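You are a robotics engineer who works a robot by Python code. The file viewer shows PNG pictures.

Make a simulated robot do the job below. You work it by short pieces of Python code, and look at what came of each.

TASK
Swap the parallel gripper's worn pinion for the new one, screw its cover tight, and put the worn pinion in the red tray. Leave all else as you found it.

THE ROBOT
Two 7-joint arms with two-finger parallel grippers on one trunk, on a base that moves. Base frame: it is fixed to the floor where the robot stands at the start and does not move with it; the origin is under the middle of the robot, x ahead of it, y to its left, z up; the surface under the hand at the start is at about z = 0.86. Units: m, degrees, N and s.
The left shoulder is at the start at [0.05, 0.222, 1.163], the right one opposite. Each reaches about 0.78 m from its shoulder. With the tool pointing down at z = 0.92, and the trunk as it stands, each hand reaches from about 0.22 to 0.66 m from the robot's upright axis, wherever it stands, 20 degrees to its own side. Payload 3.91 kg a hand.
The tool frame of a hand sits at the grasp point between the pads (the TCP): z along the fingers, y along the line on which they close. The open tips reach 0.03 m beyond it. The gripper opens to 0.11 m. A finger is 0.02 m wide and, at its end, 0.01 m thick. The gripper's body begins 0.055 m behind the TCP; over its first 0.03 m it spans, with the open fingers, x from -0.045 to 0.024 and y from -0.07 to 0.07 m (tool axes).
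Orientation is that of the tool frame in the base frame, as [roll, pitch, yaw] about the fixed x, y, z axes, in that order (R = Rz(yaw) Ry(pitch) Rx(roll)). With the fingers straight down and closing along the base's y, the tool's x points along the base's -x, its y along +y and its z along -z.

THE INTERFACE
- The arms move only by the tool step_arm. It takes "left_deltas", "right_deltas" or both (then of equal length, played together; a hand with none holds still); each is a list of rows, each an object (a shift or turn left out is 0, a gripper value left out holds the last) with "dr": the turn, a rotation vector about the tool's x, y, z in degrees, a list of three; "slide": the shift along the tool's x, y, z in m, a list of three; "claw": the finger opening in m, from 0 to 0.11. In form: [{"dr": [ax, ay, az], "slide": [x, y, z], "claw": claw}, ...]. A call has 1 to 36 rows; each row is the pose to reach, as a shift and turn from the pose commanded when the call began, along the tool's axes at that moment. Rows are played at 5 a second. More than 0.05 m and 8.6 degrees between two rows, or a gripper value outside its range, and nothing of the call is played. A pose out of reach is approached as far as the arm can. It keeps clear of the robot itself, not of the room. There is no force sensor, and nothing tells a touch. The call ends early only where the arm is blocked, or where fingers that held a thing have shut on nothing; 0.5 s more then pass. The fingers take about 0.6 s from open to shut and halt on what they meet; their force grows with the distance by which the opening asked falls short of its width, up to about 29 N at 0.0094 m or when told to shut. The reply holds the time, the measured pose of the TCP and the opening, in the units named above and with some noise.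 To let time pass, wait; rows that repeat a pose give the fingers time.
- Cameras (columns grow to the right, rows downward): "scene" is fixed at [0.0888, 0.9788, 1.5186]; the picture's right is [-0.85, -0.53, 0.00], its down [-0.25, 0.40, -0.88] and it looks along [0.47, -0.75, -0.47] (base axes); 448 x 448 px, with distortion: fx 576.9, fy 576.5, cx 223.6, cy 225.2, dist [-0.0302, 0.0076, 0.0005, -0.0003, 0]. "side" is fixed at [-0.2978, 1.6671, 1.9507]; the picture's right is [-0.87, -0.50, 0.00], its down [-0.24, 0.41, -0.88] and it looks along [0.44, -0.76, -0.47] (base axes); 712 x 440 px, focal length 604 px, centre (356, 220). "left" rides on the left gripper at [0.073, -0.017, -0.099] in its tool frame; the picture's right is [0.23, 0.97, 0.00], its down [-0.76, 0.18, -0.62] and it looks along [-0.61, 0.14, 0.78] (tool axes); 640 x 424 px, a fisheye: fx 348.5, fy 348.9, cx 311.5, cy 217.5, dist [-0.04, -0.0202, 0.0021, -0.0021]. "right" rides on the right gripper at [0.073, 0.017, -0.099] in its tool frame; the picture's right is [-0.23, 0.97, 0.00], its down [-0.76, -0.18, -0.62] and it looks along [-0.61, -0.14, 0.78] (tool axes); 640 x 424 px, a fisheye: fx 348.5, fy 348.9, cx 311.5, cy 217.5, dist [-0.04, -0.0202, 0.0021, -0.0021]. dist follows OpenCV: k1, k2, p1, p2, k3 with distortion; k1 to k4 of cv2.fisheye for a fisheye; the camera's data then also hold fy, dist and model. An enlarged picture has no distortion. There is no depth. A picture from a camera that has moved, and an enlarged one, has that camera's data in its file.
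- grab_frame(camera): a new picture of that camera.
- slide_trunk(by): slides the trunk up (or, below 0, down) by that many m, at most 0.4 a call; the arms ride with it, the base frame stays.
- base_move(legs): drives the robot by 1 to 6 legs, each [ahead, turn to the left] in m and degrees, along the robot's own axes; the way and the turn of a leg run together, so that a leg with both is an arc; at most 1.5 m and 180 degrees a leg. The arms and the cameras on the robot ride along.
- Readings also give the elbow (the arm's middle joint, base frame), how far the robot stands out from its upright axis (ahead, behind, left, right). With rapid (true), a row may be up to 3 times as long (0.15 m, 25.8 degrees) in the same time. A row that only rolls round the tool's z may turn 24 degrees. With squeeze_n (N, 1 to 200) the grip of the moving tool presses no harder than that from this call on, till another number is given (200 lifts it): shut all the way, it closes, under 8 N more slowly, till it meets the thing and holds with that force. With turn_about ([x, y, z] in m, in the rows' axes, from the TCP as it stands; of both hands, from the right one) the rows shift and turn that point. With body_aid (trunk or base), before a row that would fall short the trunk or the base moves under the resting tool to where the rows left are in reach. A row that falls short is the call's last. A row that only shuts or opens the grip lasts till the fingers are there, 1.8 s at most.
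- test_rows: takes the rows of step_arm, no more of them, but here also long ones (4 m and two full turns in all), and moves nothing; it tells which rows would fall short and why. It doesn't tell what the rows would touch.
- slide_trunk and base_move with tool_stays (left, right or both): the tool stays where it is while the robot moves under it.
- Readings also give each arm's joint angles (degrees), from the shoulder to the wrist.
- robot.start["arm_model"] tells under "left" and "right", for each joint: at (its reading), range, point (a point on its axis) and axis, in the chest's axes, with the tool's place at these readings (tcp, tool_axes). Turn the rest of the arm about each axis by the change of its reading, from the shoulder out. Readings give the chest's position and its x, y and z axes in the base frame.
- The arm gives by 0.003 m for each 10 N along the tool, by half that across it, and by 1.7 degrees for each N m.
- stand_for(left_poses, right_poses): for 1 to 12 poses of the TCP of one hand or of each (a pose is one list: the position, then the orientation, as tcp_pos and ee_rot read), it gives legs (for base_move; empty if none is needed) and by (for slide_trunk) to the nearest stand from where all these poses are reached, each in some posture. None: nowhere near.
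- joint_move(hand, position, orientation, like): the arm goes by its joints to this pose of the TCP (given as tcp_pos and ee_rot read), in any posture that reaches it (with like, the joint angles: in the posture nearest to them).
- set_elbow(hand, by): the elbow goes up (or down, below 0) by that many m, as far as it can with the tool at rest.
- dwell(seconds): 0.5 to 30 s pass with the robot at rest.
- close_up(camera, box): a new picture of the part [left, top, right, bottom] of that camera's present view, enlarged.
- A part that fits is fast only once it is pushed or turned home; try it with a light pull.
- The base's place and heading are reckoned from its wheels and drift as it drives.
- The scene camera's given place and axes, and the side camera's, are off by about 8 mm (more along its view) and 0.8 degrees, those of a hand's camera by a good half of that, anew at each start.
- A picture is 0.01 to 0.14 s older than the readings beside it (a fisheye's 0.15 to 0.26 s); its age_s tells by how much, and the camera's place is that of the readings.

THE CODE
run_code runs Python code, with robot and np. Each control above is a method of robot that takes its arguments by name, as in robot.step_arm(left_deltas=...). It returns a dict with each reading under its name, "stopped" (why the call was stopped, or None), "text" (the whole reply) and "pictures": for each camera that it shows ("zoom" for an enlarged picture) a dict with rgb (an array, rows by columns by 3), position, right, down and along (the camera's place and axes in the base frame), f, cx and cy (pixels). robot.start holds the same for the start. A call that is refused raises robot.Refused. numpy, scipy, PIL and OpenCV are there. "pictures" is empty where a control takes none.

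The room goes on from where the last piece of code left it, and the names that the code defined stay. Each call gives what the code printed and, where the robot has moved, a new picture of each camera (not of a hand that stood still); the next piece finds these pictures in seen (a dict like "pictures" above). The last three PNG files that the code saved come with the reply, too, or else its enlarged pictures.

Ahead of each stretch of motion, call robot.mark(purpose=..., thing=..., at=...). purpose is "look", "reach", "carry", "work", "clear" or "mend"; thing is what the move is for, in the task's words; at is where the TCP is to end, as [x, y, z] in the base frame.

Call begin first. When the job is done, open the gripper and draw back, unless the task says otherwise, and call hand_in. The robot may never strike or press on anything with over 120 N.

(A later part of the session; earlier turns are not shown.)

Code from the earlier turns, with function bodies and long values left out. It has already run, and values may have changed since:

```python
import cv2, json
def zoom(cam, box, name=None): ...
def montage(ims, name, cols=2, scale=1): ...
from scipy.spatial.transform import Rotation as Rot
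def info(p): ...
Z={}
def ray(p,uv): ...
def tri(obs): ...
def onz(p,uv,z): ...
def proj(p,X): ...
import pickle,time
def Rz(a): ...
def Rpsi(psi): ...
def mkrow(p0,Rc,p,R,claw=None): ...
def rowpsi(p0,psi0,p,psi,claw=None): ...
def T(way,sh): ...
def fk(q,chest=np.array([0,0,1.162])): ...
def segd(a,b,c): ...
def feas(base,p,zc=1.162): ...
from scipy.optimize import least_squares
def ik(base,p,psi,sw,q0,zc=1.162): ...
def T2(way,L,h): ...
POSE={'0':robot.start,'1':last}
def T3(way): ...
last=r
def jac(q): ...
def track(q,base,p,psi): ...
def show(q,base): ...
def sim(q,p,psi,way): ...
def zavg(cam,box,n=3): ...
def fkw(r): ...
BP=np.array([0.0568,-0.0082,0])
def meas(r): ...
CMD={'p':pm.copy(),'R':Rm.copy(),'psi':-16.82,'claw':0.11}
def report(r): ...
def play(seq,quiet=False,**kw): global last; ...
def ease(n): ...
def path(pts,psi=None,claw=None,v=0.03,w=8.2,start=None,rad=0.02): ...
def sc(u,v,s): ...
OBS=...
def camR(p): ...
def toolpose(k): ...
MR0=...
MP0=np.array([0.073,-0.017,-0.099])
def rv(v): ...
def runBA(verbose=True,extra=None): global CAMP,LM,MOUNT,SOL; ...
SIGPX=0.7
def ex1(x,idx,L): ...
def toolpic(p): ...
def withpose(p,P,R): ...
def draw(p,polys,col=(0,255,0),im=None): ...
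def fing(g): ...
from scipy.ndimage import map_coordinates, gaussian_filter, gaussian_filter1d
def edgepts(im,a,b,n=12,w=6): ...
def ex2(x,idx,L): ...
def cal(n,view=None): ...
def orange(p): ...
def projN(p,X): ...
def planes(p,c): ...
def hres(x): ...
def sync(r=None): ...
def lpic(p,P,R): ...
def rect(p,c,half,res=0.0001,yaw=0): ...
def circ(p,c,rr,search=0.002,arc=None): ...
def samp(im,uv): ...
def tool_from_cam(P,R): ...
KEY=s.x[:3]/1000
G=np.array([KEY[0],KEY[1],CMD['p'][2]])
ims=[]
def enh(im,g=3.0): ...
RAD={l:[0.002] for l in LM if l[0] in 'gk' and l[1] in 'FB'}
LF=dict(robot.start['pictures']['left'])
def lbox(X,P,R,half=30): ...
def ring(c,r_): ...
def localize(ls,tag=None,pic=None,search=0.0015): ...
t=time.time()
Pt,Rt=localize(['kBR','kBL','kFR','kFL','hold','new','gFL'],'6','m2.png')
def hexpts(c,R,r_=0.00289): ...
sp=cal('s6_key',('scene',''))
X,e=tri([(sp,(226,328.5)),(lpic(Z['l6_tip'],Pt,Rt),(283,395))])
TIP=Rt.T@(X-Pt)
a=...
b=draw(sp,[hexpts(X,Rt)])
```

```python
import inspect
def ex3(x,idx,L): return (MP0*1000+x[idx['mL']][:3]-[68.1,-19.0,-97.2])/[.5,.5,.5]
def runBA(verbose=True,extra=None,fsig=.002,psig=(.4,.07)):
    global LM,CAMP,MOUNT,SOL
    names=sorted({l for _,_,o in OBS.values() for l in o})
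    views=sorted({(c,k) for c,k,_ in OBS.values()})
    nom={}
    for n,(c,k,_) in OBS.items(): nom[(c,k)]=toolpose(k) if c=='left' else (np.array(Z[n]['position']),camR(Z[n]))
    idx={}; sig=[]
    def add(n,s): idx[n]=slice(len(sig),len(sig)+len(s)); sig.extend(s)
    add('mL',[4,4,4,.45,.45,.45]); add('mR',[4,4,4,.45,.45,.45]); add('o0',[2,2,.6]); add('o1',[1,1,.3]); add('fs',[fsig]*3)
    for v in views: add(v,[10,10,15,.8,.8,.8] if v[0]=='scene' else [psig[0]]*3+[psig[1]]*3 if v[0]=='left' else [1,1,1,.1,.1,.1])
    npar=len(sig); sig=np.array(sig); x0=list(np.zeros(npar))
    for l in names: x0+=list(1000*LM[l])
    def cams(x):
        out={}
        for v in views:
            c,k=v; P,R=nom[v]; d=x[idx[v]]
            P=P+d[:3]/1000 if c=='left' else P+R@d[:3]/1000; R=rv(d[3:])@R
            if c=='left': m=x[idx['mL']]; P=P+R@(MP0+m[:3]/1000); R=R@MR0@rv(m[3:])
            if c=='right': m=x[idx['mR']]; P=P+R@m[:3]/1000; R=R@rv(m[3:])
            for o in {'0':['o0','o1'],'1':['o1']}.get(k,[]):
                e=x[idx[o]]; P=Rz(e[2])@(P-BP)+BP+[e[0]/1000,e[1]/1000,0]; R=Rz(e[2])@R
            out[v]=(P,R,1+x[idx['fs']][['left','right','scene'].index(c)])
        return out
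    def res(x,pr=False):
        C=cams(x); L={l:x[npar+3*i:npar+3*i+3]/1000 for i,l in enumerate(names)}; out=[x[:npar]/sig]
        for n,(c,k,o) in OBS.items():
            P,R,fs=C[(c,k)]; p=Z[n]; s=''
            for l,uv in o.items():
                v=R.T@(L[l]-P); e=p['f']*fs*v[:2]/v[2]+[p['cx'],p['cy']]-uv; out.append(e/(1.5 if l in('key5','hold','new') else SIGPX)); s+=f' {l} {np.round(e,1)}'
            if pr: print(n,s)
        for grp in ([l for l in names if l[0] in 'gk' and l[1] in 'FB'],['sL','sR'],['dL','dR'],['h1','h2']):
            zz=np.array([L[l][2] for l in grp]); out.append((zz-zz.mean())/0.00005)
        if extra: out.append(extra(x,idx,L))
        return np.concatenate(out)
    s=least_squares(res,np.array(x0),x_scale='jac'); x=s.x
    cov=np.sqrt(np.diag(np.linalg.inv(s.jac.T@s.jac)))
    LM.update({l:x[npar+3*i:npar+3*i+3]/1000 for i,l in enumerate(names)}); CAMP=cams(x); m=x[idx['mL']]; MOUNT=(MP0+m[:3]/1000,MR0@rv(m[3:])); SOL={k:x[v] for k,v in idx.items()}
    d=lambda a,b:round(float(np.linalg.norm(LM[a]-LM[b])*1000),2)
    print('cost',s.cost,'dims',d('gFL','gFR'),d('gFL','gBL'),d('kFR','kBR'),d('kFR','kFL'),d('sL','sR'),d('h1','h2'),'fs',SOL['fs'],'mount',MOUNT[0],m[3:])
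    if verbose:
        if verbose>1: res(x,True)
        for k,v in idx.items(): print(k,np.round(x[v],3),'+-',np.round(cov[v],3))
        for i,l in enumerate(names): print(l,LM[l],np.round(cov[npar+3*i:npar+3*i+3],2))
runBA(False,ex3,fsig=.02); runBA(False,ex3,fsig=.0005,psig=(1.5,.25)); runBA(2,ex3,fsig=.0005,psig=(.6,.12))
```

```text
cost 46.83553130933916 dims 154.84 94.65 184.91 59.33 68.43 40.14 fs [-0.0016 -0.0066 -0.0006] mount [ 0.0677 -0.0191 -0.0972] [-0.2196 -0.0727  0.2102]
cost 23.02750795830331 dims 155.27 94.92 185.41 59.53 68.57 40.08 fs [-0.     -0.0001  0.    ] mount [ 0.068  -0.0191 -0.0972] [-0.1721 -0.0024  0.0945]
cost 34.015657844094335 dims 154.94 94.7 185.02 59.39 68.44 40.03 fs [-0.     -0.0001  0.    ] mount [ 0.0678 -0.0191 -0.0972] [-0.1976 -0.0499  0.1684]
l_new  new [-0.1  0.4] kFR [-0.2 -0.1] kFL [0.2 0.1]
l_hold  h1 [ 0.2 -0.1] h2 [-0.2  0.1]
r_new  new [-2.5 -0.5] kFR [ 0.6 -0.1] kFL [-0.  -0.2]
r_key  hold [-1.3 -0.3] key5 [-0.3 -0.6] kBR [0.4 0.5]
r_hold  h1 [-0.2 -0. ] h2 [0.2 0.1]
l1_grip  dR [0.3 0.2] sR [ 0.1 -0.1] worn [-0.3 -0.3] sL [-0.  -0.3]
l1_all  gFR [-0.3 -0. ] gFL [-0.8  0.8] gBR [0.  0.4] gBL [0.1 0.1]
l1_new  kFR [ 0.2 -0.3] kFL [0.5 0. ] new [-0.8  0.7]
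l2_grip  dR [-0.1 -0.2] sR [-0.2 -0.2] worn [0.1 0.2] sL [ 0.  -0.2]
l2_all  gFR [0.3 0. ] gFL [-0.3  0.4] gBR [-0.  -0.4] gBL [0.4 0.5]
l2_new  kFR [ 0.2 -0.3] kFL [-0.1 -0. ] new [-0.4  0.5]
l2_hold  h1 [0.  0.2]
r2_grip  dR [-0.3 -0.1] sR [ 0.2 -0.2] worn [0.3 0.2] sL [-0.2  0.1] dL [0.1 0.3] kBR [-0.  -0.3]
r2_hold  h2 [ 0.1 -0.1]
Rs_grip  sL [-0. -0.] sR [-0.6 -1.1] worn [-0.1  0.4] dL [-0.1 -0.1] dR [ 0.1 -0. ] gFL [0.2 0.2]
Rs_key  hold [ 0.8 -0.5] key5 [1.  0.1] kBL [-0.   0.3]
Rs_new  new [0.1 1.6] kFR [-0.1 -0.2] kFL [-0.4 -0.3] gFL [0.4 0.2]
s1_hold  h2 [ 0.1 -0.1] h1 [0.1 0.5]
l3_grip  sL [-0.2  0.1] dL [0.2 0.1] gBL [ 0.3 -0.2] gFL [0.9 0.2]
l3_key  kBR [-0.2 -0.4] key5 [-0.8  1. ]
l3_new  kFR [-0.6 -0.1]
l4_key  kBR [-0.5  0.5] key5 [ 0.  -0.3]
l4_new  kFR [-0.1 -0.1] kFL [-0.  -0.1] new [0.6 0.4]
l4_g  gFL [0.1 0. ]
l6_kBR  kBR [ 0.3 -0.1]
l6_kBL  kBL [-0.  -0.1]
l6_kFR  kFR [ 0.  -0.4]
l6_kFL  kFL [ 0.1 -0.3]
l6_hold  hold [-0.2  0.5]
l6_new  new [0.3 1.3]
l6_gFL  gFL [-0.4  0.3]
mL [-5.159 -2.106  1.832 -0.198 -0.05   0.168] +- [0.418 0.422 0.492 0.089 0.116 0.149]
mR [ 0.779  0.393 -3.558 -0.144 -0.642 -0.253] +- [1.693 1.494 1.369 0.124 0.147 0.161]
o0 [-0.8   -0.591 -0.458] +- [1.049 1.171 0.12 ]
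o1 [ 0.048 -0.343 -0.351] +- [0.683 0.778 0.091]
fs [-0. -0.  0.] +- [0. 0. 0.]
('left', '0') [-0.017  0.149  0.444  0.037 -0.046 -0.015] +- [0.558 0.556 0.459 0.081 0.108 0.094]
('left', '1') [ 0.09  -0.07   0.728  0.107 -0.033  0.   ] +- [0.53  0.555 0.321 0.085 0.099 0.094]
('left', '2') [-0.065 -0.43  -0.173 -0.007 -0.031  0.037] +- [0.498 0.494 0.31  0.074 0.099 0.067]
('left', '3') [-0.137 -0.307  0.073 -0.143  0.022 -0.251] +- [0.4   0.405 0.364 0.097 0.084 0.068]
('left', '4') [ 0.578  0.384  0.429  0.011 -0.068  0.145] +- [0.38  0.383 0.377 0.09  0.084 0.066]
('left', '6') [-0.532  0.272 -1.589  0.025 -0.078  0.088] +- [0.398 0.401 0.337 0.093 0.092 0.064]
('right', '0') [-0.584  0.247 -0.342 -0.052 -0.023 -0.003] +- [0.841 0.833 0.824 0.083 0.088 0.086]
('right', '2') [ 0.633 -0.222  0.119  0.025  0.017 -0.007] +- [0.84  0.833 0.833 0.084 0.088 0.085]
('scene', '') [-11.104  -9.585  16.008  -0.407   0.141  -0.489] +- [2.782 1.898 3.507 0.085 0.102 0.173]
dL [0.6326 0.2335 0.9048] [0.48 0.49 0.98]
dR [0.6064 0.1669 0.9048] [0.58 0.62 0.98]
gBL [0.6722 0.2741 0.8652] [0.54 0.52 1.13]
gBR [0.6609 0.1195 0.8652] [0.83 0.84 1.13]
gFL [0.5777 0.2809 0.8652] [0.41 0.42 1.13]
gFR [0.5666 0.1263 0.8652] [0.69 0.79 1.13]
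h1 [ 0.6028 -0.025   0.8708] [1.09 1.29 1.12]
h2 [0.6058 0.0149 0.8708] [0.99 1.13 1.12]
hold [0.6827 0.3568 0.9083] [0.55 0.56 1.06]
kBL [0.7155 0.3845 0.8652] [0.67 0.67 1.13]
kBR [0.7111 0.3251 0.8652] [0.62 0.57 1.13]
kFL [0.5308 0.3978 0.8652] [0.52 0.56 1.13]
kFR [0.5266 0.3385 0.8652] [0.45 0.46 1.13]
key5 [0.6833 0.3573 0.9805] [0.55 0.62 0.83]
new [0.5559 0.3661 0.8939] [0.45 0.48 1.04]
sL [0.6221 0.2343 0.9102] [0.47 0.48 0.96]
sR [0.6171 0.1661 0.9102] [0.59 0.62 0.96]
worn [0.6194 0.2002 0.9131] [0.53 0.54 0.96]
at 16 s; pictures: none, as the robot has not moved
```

```python
Pt,Rt=tool_from_cam(*CAMP[('left','6')][:2]); sp=cal('s6_key',('scene',''))
X,e=tri([(sp,(226,328.5)),(lpic(Z['l6_tip'],Pt,Rt),(287,396))]); TIP=Rt.T@(X-Pt); print(X,e,TIP)
def tcp_for(tip,psi): return np.array(tip)-Rpsi(psi)@TIP
psi=-154
A=tcp_for(LM['sL']+[0,0,0.022],psi); B=tcp_for(LM['sL']+[0,0,0.005],psi)
seq=path([A],psi=psi,w=8.5); seq+=path([B],start=(A,psi,0),v=0.008); print(len(seq))
r=play(seq)
Z['l7_tip']=zavg('left',[280,60,350,130]); Z['s7']=zavg('scene',[172,250,246,324]); Z['r7']=zavg('right',[584,90,640,146])
montage([Z['l7_tip']['rgb'],Z['s7']['rgb'],Z['r7']['rgb']],'m1.png',cols=3)
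```

```text
[0.6836 0.3577 0.927 ] [0.6, 0.6] [ 0.0002 -0.0013  0.0879]
35
t 23.4 cmd [0.6225 0.2331 1.0032] -154.0 | fk-cmd mm [-0.12 -0.64  0.18] deg [0.29 0.09 0.04] | read-cmd [-0.2 -0.8  1. ] gap 0.0174
   q [-29.5, 95.3, 31.2, 96.7, 94.6, -91.3, -114.6] elbow [0.3856, 0.3981, 1.1869] chest [0.0564, -0.0075, 1.1628] trunk [-0.404, 0.078] stopped: None
at 23 s; pictures: scene, left, side, m1.png
```

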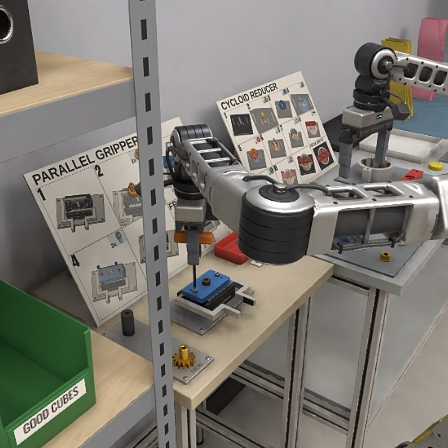

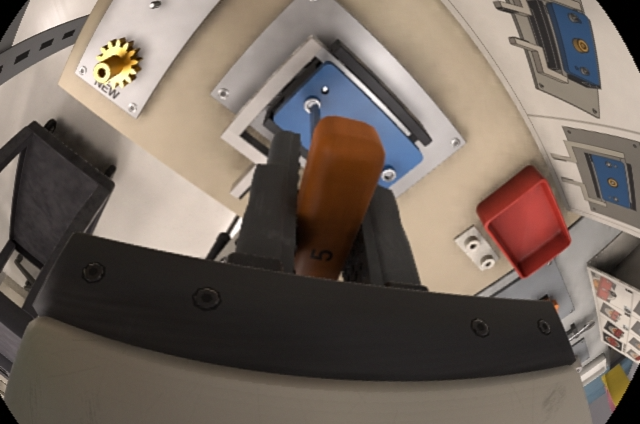

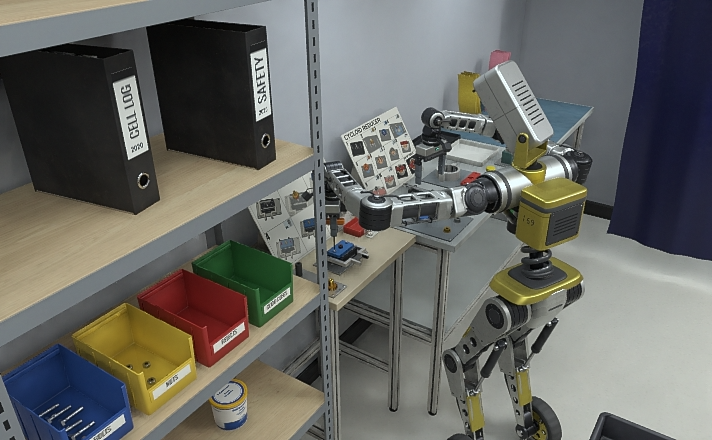

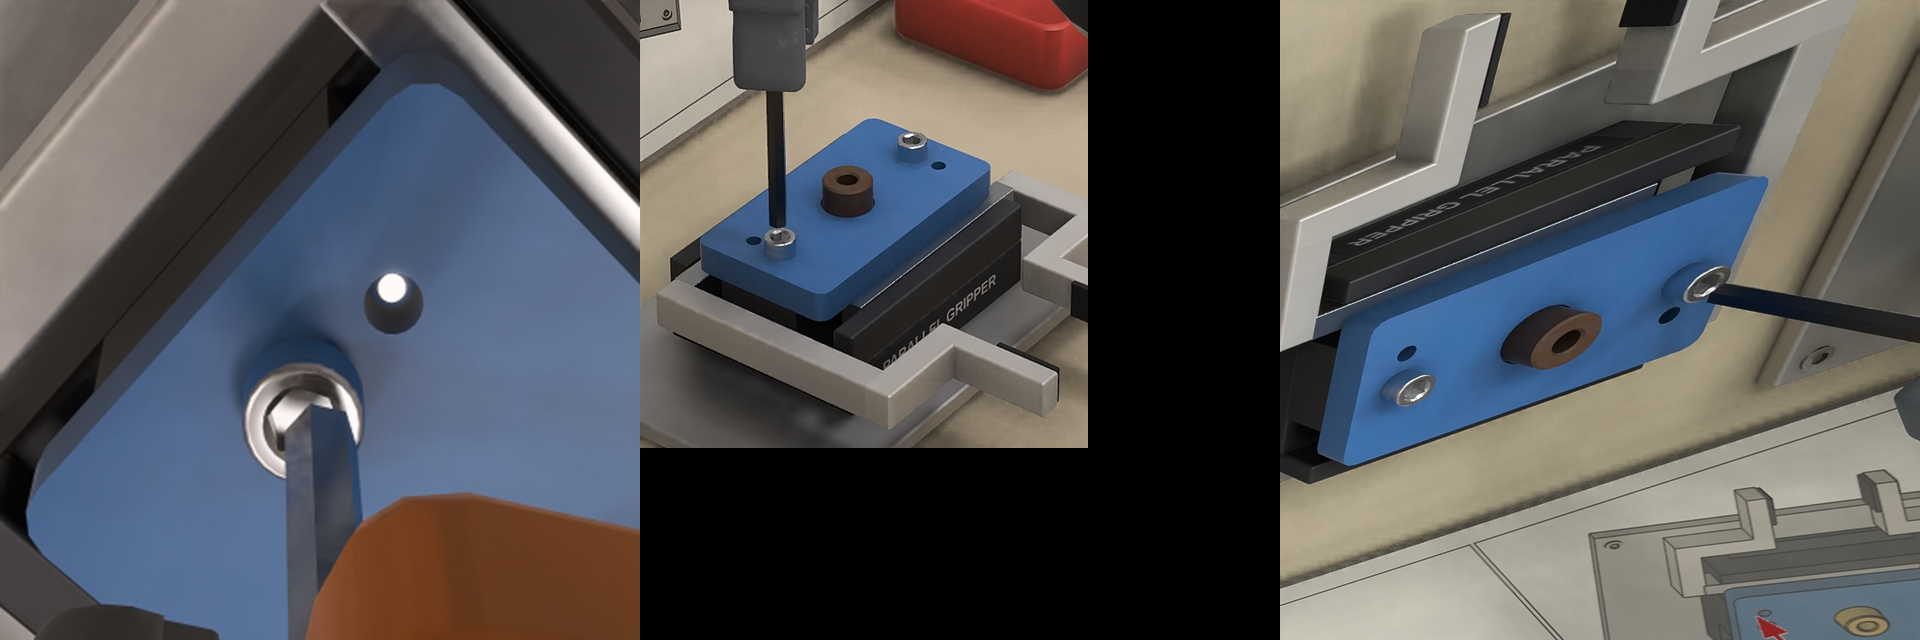

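```python
Pt,Rt=localize(['gFL','gBR','kFR','kFL','dL','sR','h1','h2','new'],'7','m2.png')
runBA(1,ex3,fsig=.0005,psig=(.8,.15))
def vrect(p,c,half,z0,z1,res=0.0001):
    d=c-p['position']; az=np.arctan2(d[1],d[0]); e=np.array([np.sin(az),-np.cos(az),0])
    s=np.arange(-half,half+res/2,res); zs=np.arange(z1,z0-res/2,-res); U,V=np.meshgrid(s,zs)
    X=np.array([c[0],c[1],0])+U[...,None]*e+V[...,None]*np.array([0,0,1.]); uv=projN(p,X).astype(np.float32)
    return cv2.remap(p['rgb'],uv[...,0],uv[...,1],cv2.INTER_CUBIC),e,s,zs
rp=cal('r7',('right','2')); sp=cal('s7',('scene',''))
for p in (rp,sp):
    for l in ('dL','dR','worn','sR'): uv,c,rr,sco=circ(p,LM[l],RAD[l]); print(l,np.round(uv-projN(p,LM[l]),2),rr)
ims=[]
for p in (sp,rp):
    im,e,s_,zs=vrect(p,LM['sL'],0.008,LM['sL'][2]-0.01,LM['sL'][2]+0.035,0.00005); im[::8,160]=(0,255,0); im[700,::4]=(0,255,0); ims.append(im)
montage(ims,'m1.png')
```

```text
gFL [-1.37  0.45] [2.07] 12.4 ;   gBR [-1.29  0.22] [2.06] 13.6 ;   kFR [-1.66  0.65] [2.05] 15.4 ;   kFL [-1.62  0.86] [2.04] 15.5 ;   dL [-1.47  0.31] [2.37] 9.4 ;   sR [-1.61  0.14] [3.29] 12.0 ;   h1 [-0.71  1.76] [3.31] 10.3 ;   h2 [-0.83  1.64] [3.32] 10.9 ;   new [-1.45  0.57] [3.36 8.1 ] 21.1 ;
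 visual - fk [ 1.69  0.1  -0.31 -0.24  0.19 -0.  ] res [-0.4 -0.2 -1.1 -2.1  1.  -0.7  0.1  0.4  0.9  0.3  0.7 -2.6 -0.9  1.4  0.4  2.2 -1.2  1.6]
cost 35.04497085062893 dims 154.53 94.45 184.62 59.26 68.33 40.08 fs [-0.0001 -0.0001  0.    ] mount [ 0.0681 -0.019  -0.0972] [-0.2564 -0.0117  0.2224]
mL [-4.885 -1.997  1.835 -0.256 -0.012  0.222] +- [0.365 0.354 0.492 0.079 0.117 0.145]
mR [ 1.218 -0.047 -4.18  -0.138 -0.663 -0.206] +- [1.633 1.433 1.29  0.122 0.144 0.158]
o0 [-0.296 -0.778 -0.466] +- [1.12  1.24  0.134]
o1 [-0.069 -0.44  -0.355] +- [0.752 0.815 0.102]
fs [-0. -0.  0.] +- [0. 0. 0.]
('left', '0') [ 0.01   0.051  0.413  0.043 -0.025 -0.007] +- [0.714 0.708 0.551 0.091 0.132 0.108]
('left', '1') [ 0.005 -0.157  0.753  0.091 -0.051 -0.013] +- [0.663 0.713 0.367 0.096 0.114 0.109]
('left', '2') [-0.214 -0.792 -0.249  0.017 -0.058  0.049] +- [0.602 0.573 0.354 0.081 0.113 0.07 ]
('left', '3') [-0.338 -0.009  0.107 -0.193 -0.022 -0.285] +- [0.446 0.458 0.423 0.11  0.093 0.073]
('left', '4') [ 0.374  0.467  0.628 -0.012 -0.098  0.14 ] +- [0.463 0.47  0.432 0.102 0.096 0.073]
('left', '6') [-0.601  0.316 -1.644  0.005 -0.069  0.077] +- [0.49  0.494 0.4   0.107 0.106 0.07 ]
('left', '7') [ 0.688  0.084 -0.174 -0.09   0.076  0.024] +- [0.586 0.579 0.354 0.096 0.112 0.069]
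('right', '0') [-0.287  0.115 -0.183 -0.039 -0.024 -0.001] +- [0.85  0.834 0.815 0.082 0.088 0.088]
('right', '2') [ 0.363 -0.118 -0.079  0.013  0.021 -0.011] +- [0.848 0.834 0.819 0.083 0.087 0.086]
('scene', '') [-10.233 -10.711  18.074  -0.319   0.108  -0.499] +- [2.814 1.798 3.565 0.073 0.099 0.17 ]
dL [0.6321 0.2337 0.9053] [0.41 0.41 0.97]
dR [0.606  0.1671 0.9053] [0.5  0.54 0.97]
gBL [0.6717 0.274  0.866 ] [0.46 0.45 1.1 ]
gBR [0.6604 0.1197 0.866 ] [0.64 0.71 1.1 ]
gFL [0.5775 0.2809 0.8659] [0.4  0.41 1.1 ]
gFR [0.5662 0.1268 0.866 ] [0.62 0.7  1.1 ]
h1 [ 0.6026 -0.0246  0.8708] [0.97 1.16 1.09]
h2 [0.6056 0.0153 0.8708] [0.87 1.01 1.08]
hold [0.6823 0.3565 0.909 ] [0.52 0.56 1.04]
kBL [0.7149 0.3841 0.866 ] [0.63 0.66 1.1 ]
kBR [0.7105 0.3249 0.866 ] [0.55 0.52 1.1 ]
kFL [0.5307 0.3975 0.866 ] [0.59 0.65 1.1 ]
kFR [0.5264 0.3384 0.866 ] [0.52 0.52 1.1 ]
key5 [0.6829 0.3569 0.9811] [0.53 0.61 0.83]
new [0.5557 0.3659 0.8946] [0.51 0.54 1.01]
sL [0.6216 0.2344 0.9109] [0.4  0.41 0.95]
sR [0.6165 0.1663 0.9109] [0.5  0.53 0.95]
worn [0.619  0.2003 0.9137] [0.45 0.46 0.95]
dL [-7.76  2.82] [2.2924]
dR [-5.62  2.31] [2.3134]
worn [-5.94  2.32] [3.1997]
sR [-4.71 -0.53] [3.2274]
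dL [ 0.34 -0.01] [2.3292]
dR [0.04 0.05] [2.3416]
worn [-0.11 -0.19] [3.1889]
sR [-0.32 -1.26] [3.1793]
at 23 s; pictures: m2.png, m1.png
```

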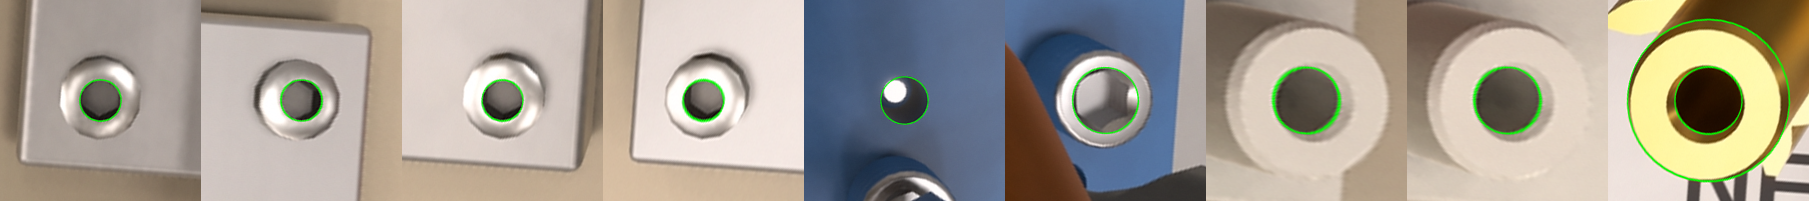

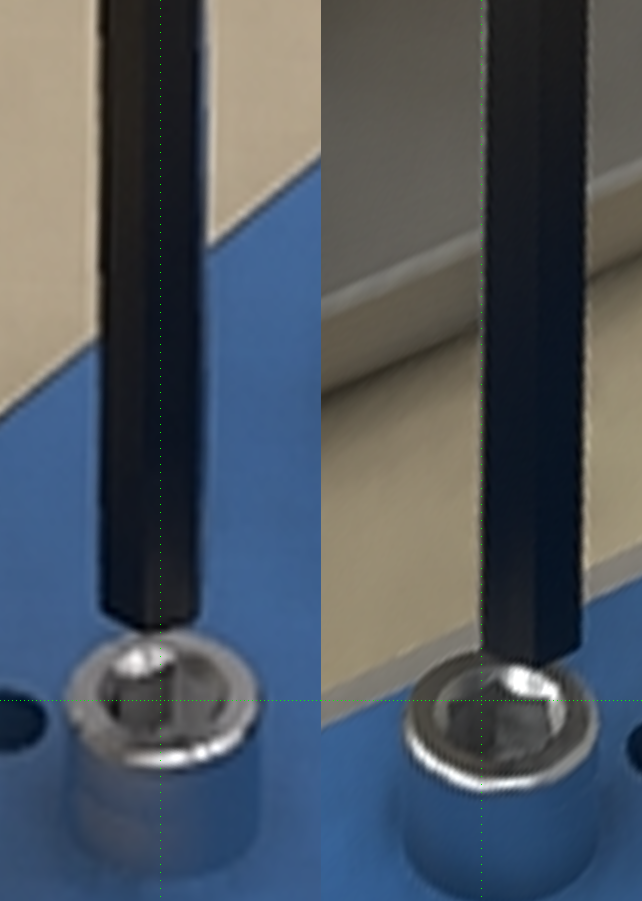

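```python
RBOX=[584,90,640,146]; SBOX=[172,250,246,324]
def gray(im): return cv2.GaussianBlur(cv2.cvtColor(im,cv2.COLOR_RGB2GRAY).astype(np.float32),(0,0),1.2)
def shift_pic(p,d): q=dict(p); q['cx']=p['cx']+d[0]; q['cy']=p['cy']+d[1]; return q
def rotfit(p,obs):
    P,R=np.array(p['position']),camR(p)
    f=lambda x: np.concatenate([x/[1,1,1,.15,.15,.15]]+[(projN(withpose(p,P+x[:3]/1000,R@rv(x[3:])),X)-uv)/0.3 for X,uv in obs])
    s=least_squares(f,np.zeros(6),loss='soft_l1',f_scale=2); return withpose(p,P+s.x[:3]/1000,R@rv(s.x[3:])),s.fun[6:]*.3
RCAM=rp
def rview(ls=('dL','dR','kBR'),box=RBOX):
    global RCAM
    p=withpose(zoom('right',box),RCAM['position'],camR(RCAM))
    p,e=rotfit(p,[(LM[l],circ(p,LM[l],RAD[l],0.0017)[0]) for l in ls])
    if np.abs(e).max()>1.5: print('right view residual',np.round(e,1))
    else: RCAM=p
    return p
def sview(box=SBOX): return cal(zoom('scene',box),('scene',''))
def shaft(p,c,z0,z1):
    im,e,s,zs=vrect(p,c,0.007,z0,z1,0.00005); im=gaussian_filter1d(im.astype(float),10,axis=0)[::10]; zs=zs[::10]
    g=np.linalg.norm(gaussian_filter1d(im,2,axis=1,order=1),axis=2); cen=[]
    for row in np.sqrt(g):
        best=max(((row[:-w]*row[w:]).max(),(row[:-w]*row[w:]).argmax()+w/2,w) for w in range(98,120)); cen.append((s[0]+best[1]*0.00005,best[2]*0.05))
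    cen=np.array(cen); return e,np.median(cen[:,0]),np.median(cen[:,1]),cen[:,0].std()
def keyoff(l,h=0.005,pic=None,views=None):
    c=LM[l]; vs=views or (sview(),rview()); o=[shaft(p,c,c[2]+h+0.004,c[2]+h+0.03) for p in vs]
    d=np.linalg.solve(np.array([a[0][:2] for a in o]),[a[1] for a in o])
    print('key - screw mm',np.round(d*1000,2),'lat',[round(a[1]*1000,2) for a in o],'widths',[round(a[2],2) for a in o],'sd',[round(a[3]*1000,2) for a in o])
    if pic:
        ims=[]
        for p in vs:
            im=vrect(p,c,0.01,c[2]-0.012,c[2]+0.02,0.00005)[0]; im[::8,200]=(0,255,0); im[400,::4]=(0,255,0)
            for k in range(0,640,20): im[k,:8 if (400-k)%100 else 20]=(255,255,0)
            ims.append(im)
        ims.append(zoom('left',[280,65,350,135])['rgb']); montage([np.hstack([i[:640] for i in ims])],pic,cols=1)
    return d
d=keyoff('sL',pic='m1.png')
TIP=onz(toolpic(Z['l6_tip']),(287,396),0.0879); print(TIP)
Pt,Rt=tool_from_cam(*CAMP[('left','7')][:2]); print((Pt+Rt@TIP-LM['sL'])*1000, Rot.from_matrix(Rt@Rpsi(-154).T).as_rotvec(degrees=True))
p=cal('l7_tip',('left','7')); im=draw(p,[ring(LM['sL'],0.005),hexpts(Pt+Rt@TIP,Rt)]); montage([im[320:520,210:410]],'m2.png',cols=1,scale=4)
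```

```text
key - screw mm [ 1.28 -1.04] lat [np.float64(-0.45), np.float64(1.65)] widths [np.float64(5.3), np.float64(5.05)] sd [np.float64(0.07), np.float64(0.1)]
[ 0.0007 -0.0005  0.0879]
[ 1.5779 -0.7815  4.3562] [0.2015 0.1681 0.0653]
at 23 s; pictures: m1.png, m2.png
```

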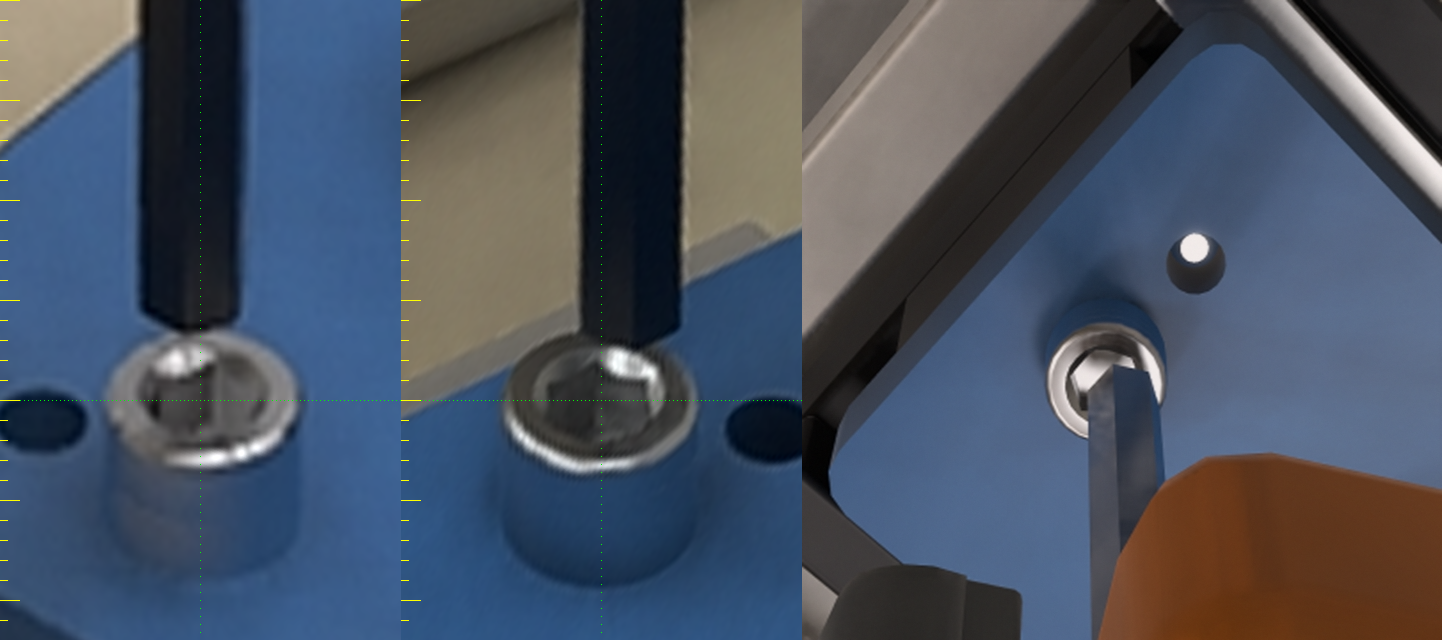

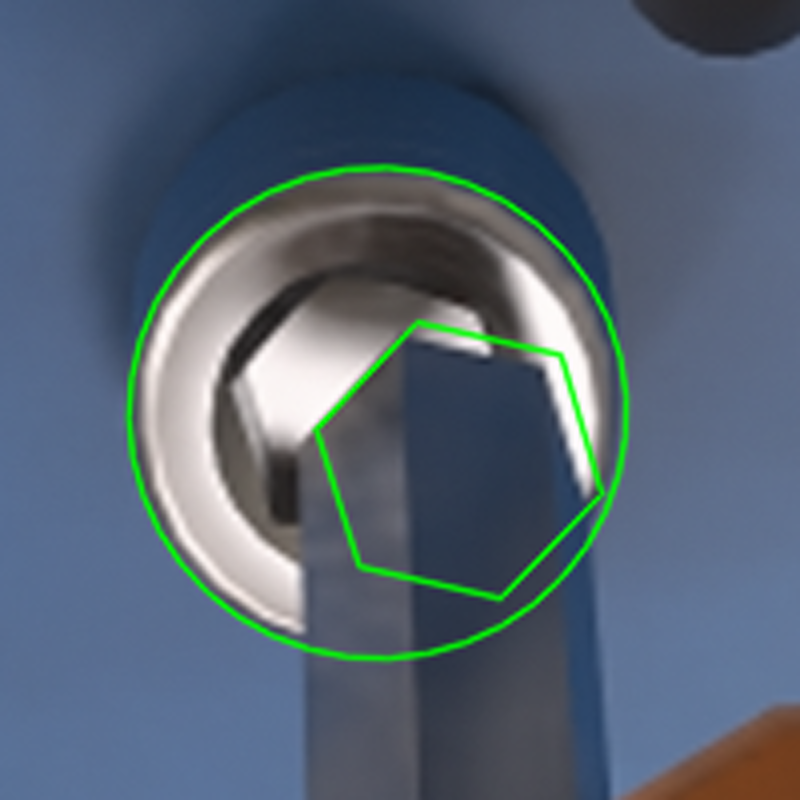

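```python
TIP=onz(toolpic(Z['l6_tip']),(284,400),0.0879); print(TIP)
robot.mark(purpose='work',thing='hex key into the left cover screw',at=(CMD['p']+[-0.00125,0.0009,-0.0075]).tolist())
p1=CMD['p']+[-0.00125,0.0009,-0.003]
r=play([(p1,-154,None)])
d=keyoff('sL',0.002,pic='m1.png')
```

```text
[ 0.0003 -0.0007  0.0879]
t 24.0 cmd [0.6212 0.234  1.0002] -154 | fk-cmd mm [ 0.48 -0.19  0.12] deg [0.23 0.05 0.05] | read-cmd [ 1.2 -1.3 -0.4] gap 0.0174
   q [-29.5, 94.7, 31.1, 96.9, 94.1, -91.2, -114.7] elbow [0.387, 0.3999, 1.1814] chest [0.0564, -0.0075, 1.1628] trunk [-0.404, 0.078] stopped: None
key - screw mm [0.45 0.54] lat [np.float64(-0.68), np.float64(0.02)] widths [np.float64(5.4), np.float64(5.05)] sd [np.float64(0.09), np.float64(0.1)]
at 24 s; pictures: scene, left, side, m1.png
```

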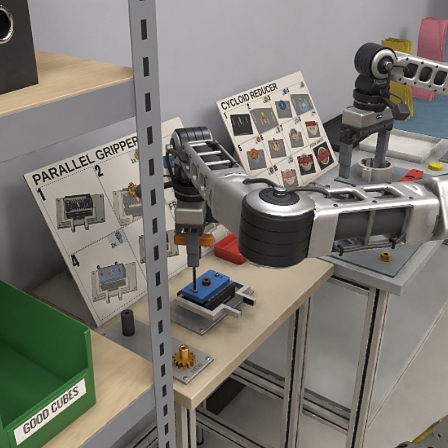

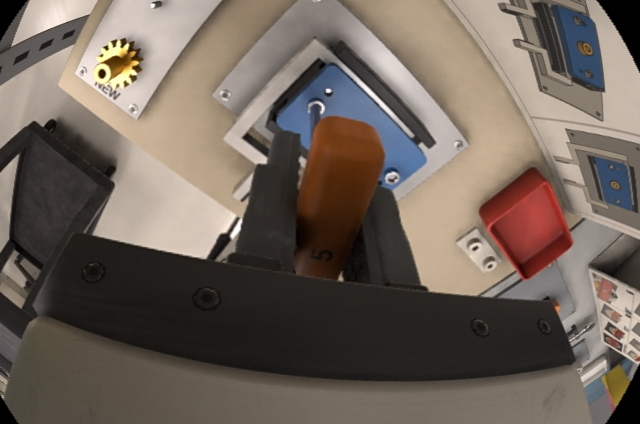

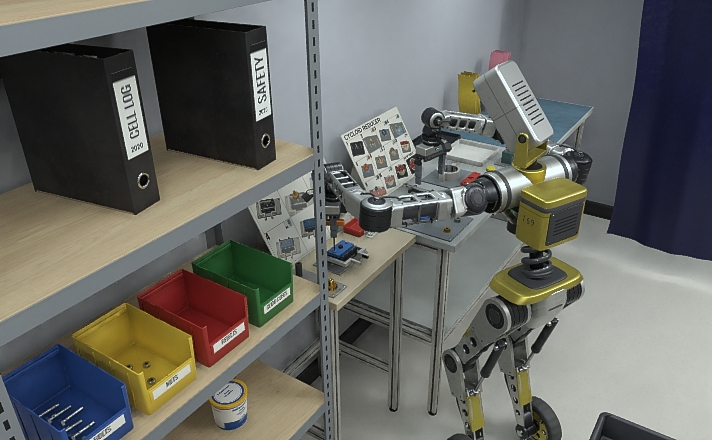

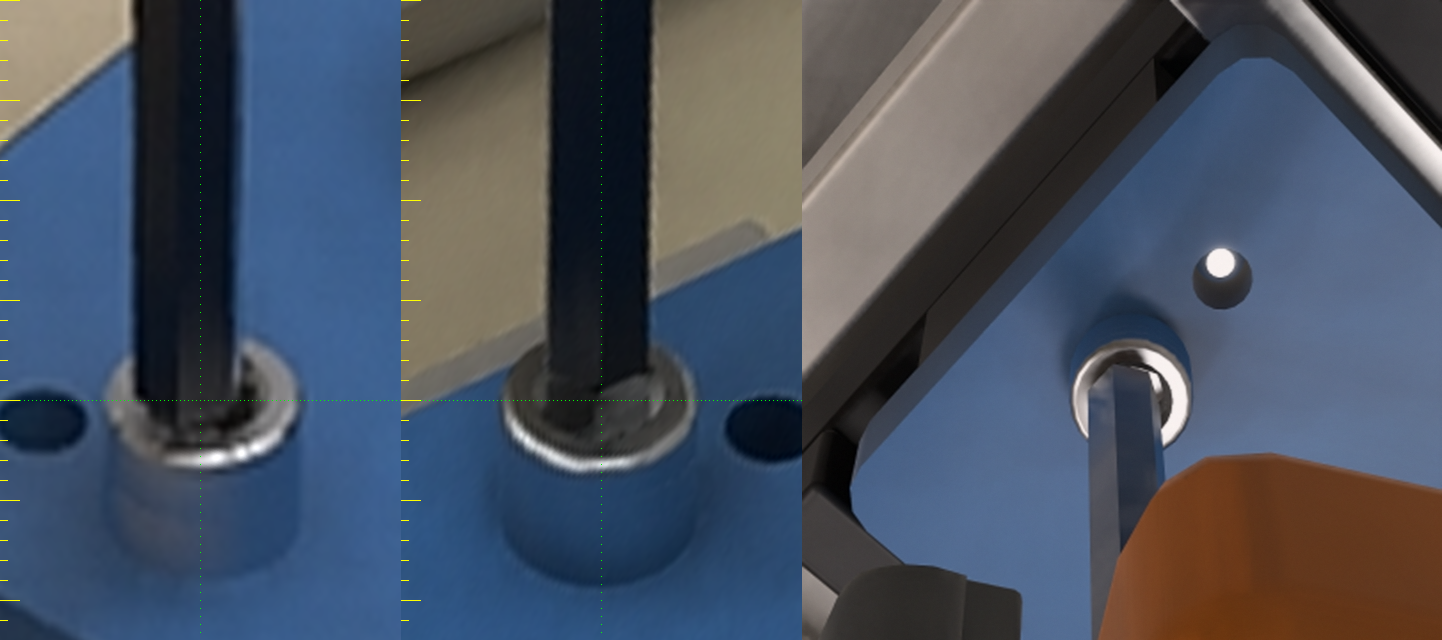

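```python
def vis(ls=None,quiet=True):
    """true tool pose from the hand camera; hidden landmarks are skipped"""
    import io,contextlib
    P,R=meas(last); ok=[]
    for l in ls or ['gFL','gFR','gBL','gBR','kFR','kFL','kBR','kBL','dL','dR']:
        u,v=proj(lpic(LF,P,R),LM[l])
        if cv2.pointPolygonTest(FREE,(float(u),float(v)),False)>0: ok.append(l)
    if not quiet: return localize(ok,search=0.002)
    with contextlib.redirect_stdout(io.StringIO()) as b: out=localize(ok,search=0.002)
    print(b.getvalue().split('\n')[1][:150]); return out
FREE=np.array([[10,50],[50,8],[590,8],[630,50],[630,280],[440,275],[405,175],[392,120],[325,108],[300,122],[262,122],[222,240],[10,210]],np.float32)
def tipvis(l):
    Pt,Rt=vis(); o=(Pt+Rt@TIP-LM[l])*1000; print('tip - screw by hand camera',np.round(o,2),'turn',np.round(Rot.from_matrix(Rt@Rpsi(CMD['psi']).T).as_rotvec(degrees=True),2)); return o
tipvis('sL')
p1=CMD['p']+[-0.00045,-0.0005,-0.0005]
r=play([(p1,-154,None),(p1-[0,0,0.0015],-154,None),(p1-[0,0,0.003],-154,None)])
d=keyoff('sL',0.002,pic='m1.png'); tipvis('sL')
```

```text
visual - fk [0.19 0.4  0.23 0.01 0.06 0.06] res [-0.6  0.1  0.   0.3  0.3  0.1 -0.1  0.2  0.3 -0.5]
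tip - screw by hand camera [0.12 0.93 1.7 ] turn [0.24 0.11 0.11]
t 24.9 cmd [0.6208 0.2335 0.9967] -154 | fk-cmd mm [ 0.13 -0.09 -0.68] deg [0.22 0.18 0.03] | read-cmd [-0.2 -0.8 -0.4] gap 0.0174
   q [-29.8, 94.6, 30.7, 97.1, 94.0, -90.6, -114.6] elbow [0.3872, 0.4001, 1.183] chest [0.0564, -0.0075, 1.1628] trunk [-0.404, 0.078] stopped: None
key - screw mm [ 0.04 -0.28] lat [np.float64(0.13), np.float64(0.2)] widths [np.float64(5.3), np.float64(5.05)] sd [np.float64(0.07), np.float64(0.1)]
 visual - fk [ 0.81 -0.02  1.22 -0.03 -0.06  0.05] res [-0.5  0.   0.4  0.1  0.4 -0.  -0.3  0.   0.1 -0.1]
tip - screw by hand camera [-0.06  0.03 -1.61] turn [0.2  0.11 0.08]
at 25 s; pictures: scene, left, side, m1.png
```

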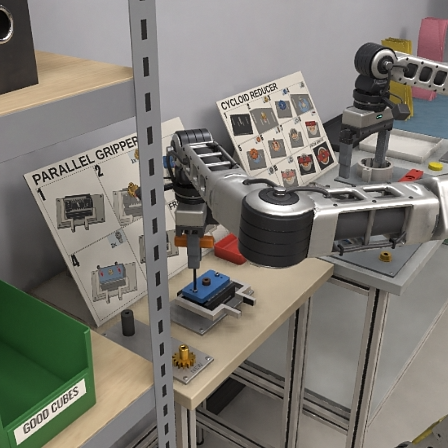

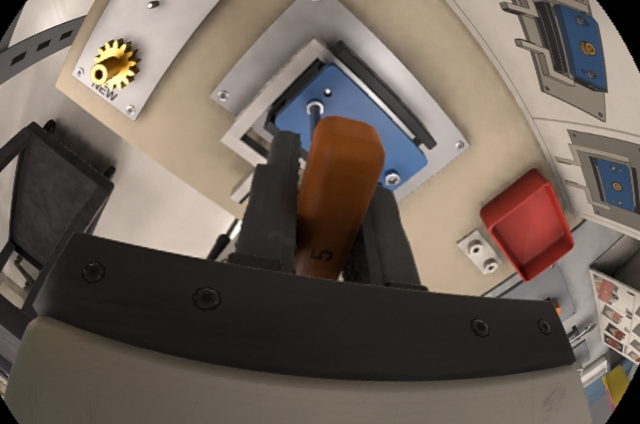

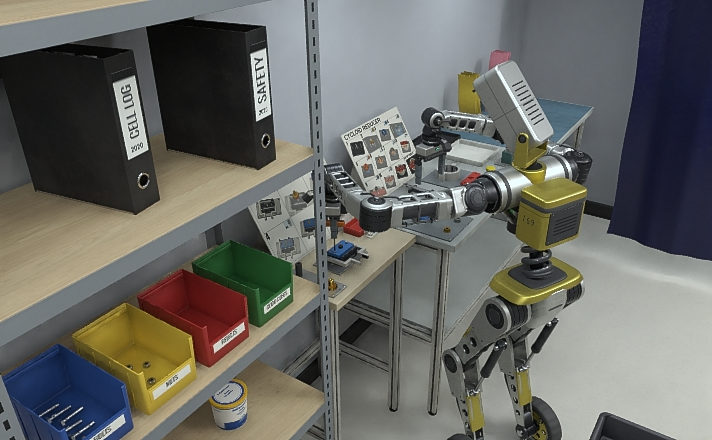

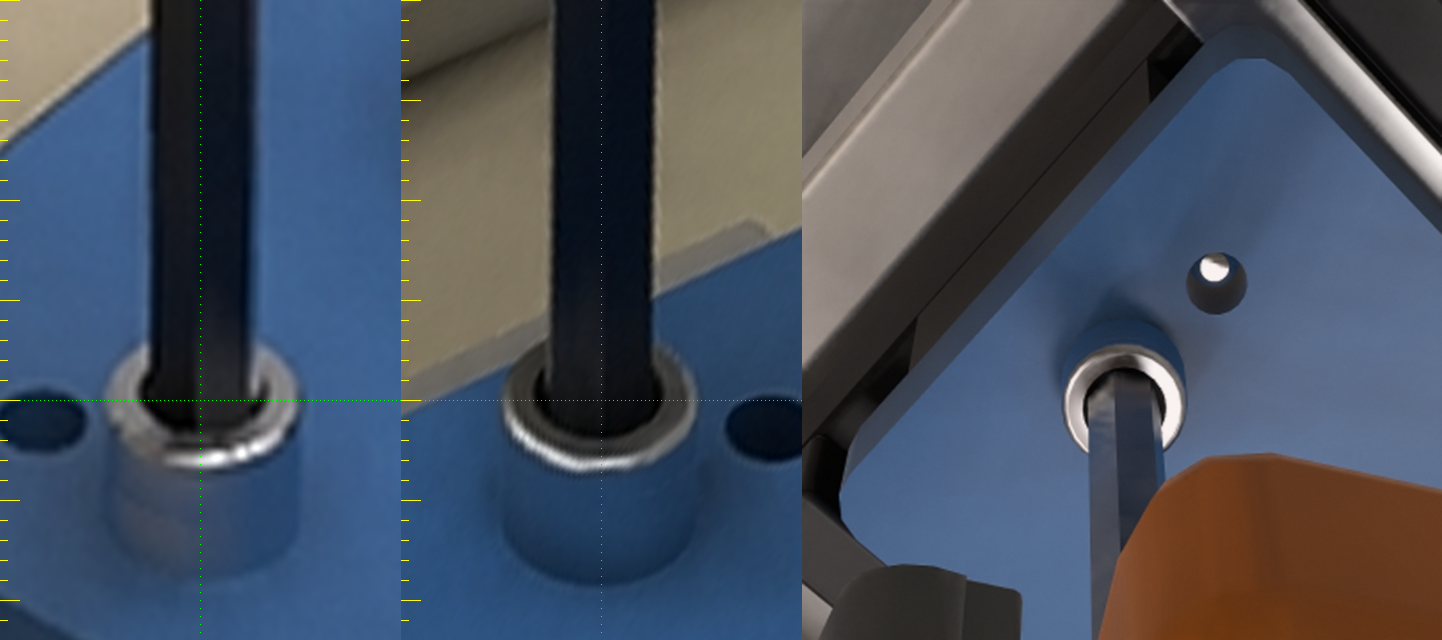

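```python
TIP=onz(toolpic(Z['l6_tip']),(284,400),0.0890); print(TIP)
AX={'sL':CMD['p']+Rpsi(CMD['psi'])@TIP}; AX['sL'][2]-=0.001; print(AX,LM['sL'])
robot.mark(purpose='work',thing='unscrew the left cover screw',at=tcp_for(AX['sL'],-114).tolist())
seq=[(tcp_for(AX['sL'],a),a,None) for a in (-154,-150,-144,-137,-129,-121,-114)]
r=play(seq)
d=keyoff('sL',0.002,pic='m1.png'); tipvis('sL')
```

```text
[-0.0001 -0.0006  0.089 ]
{'sL': array([0.6205, 0.234 , 0.9067])} [0.6216 0.2344 0.9109]
t 26.7 cmd [0.621  0.2338 0.9957] -114 | fk-cmd mm [ 0.26 -0.42  0.48] deg [ 0.22 -0.05 -0.1 ] | read-cmd [-0.1 -1.1  0.6] gap 0.0174
   q [-28.2, 94.7, 29.0, 97.2, 94.0, -90.3, -74.7] elbow [0.3848, 0.3985, 1.1797] chest [0.0562, -0.0076, 1.1628] trunk [-0.404, 0.078] stopped: None
key - screw mm [-0.31  0.18] lat [np.float64(0.15), np.float64(-0.35)] widths [np.float64(5.8), np.float64(4.9)] sd [np.float64(0.02), np.float64(0.17)]
 visual - fk [ 0.62  0.1   0.26  0.04 -0.   -2.04] res [-0.4 -1.1 -0.1  0.8  0.6  0.2]
tip - screw by hand camera [-0.17 -0.34 -3.51] turn [ 0.26 -0.05 -2.13]
at 27 s; pictures: scene, left, side, m1.png
```

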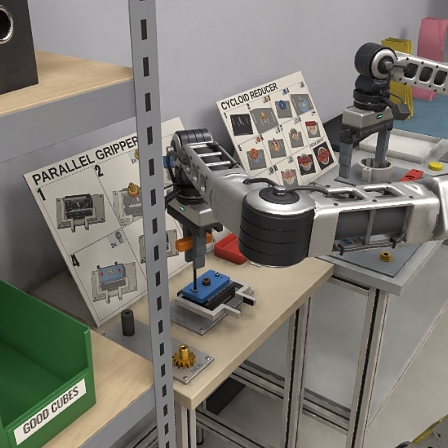

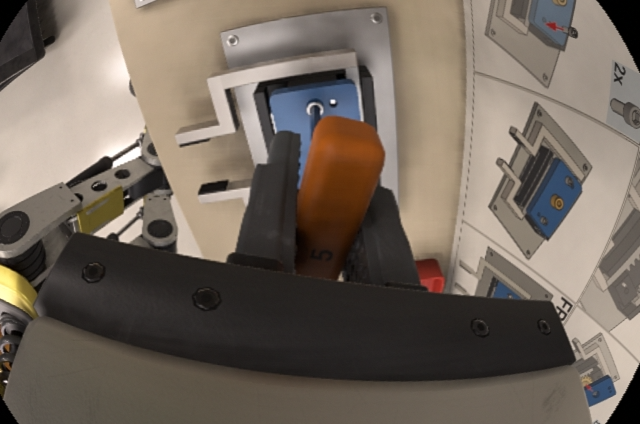

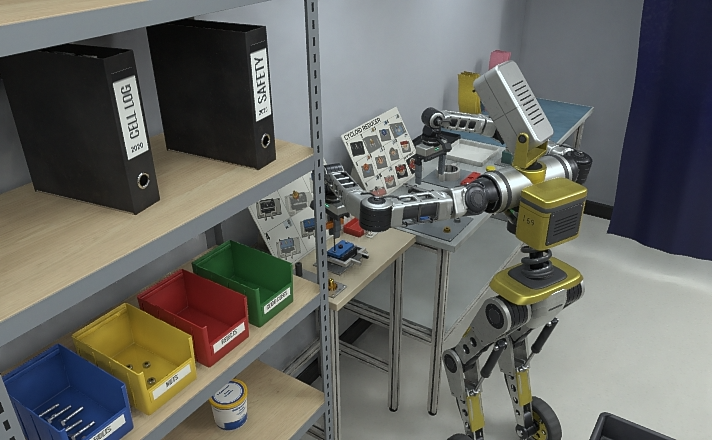

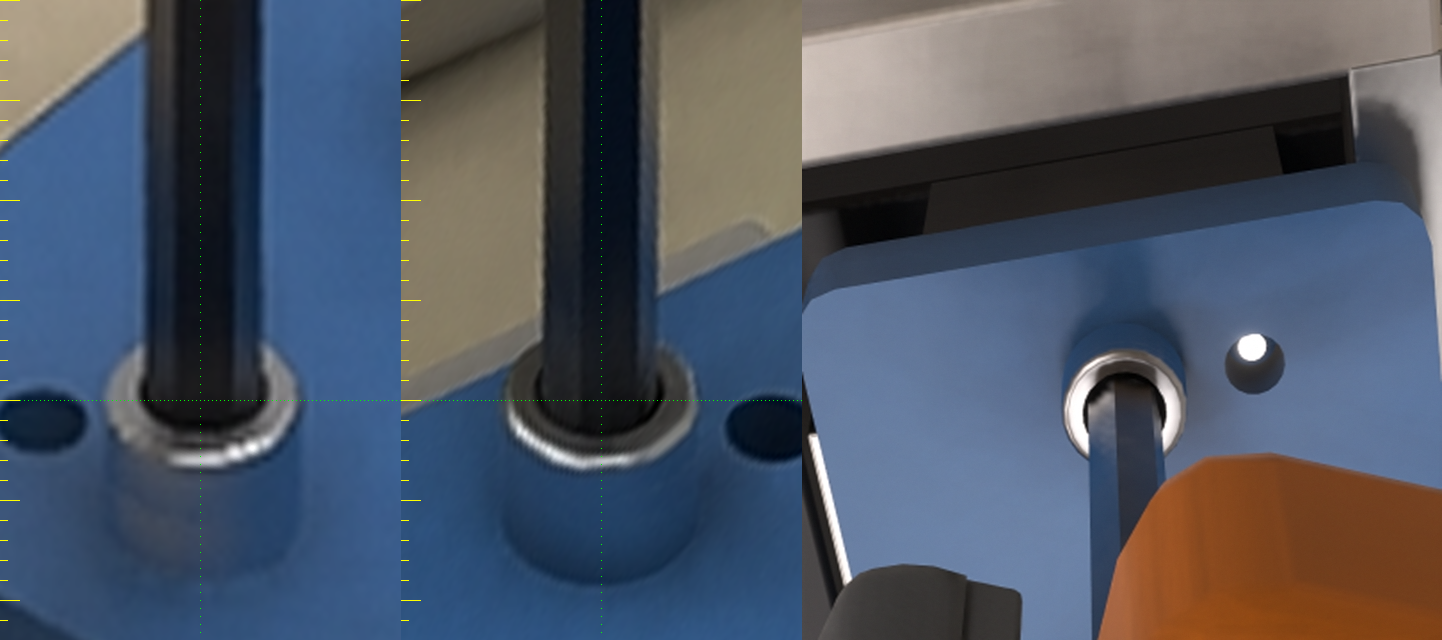

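```python
tipvis('sL'); r=robot.grab_frame(camera='left'); print({k:v for k,v in r.items() if k!='pictures'}); print(info(r['pictures']['left']))
```

```text
visual - fk [ 0.61  0.1   0.26  0.04 -0.01 -2.04] res [-0.4 -1.  -0.1  0.8  0.6  0.1]
tip - screw by hand camera [-0.17 -0.33 -3.51] turn [ 0.25 -0.06 -2.13]
{'stopped': None, 'text': 'taken', 'taken': ''}
{'position': array([0.6355, 0.3078, 1.0951]), 'right': array([ 0.9817, -0.1905,  0.0006]), 'down': array([-0.1498, -0.77  ,  0.6203]), 'along': array([-0.1177, -0.609 , -0.7843]), 'f': 348.5, 'cx': 311.5, 'cy': 217.5, 'fy': 348.9, 'dist': array([-0.04  , -0.0202,  0.0021, -0.0021]), 'model': 'fisheye', 'age_s': 0.181, 'rgb': (424, 640, 3)}
at 27 s; pictures: 247_zoom.png, 248_zoom.png, 249_zoom.png
```

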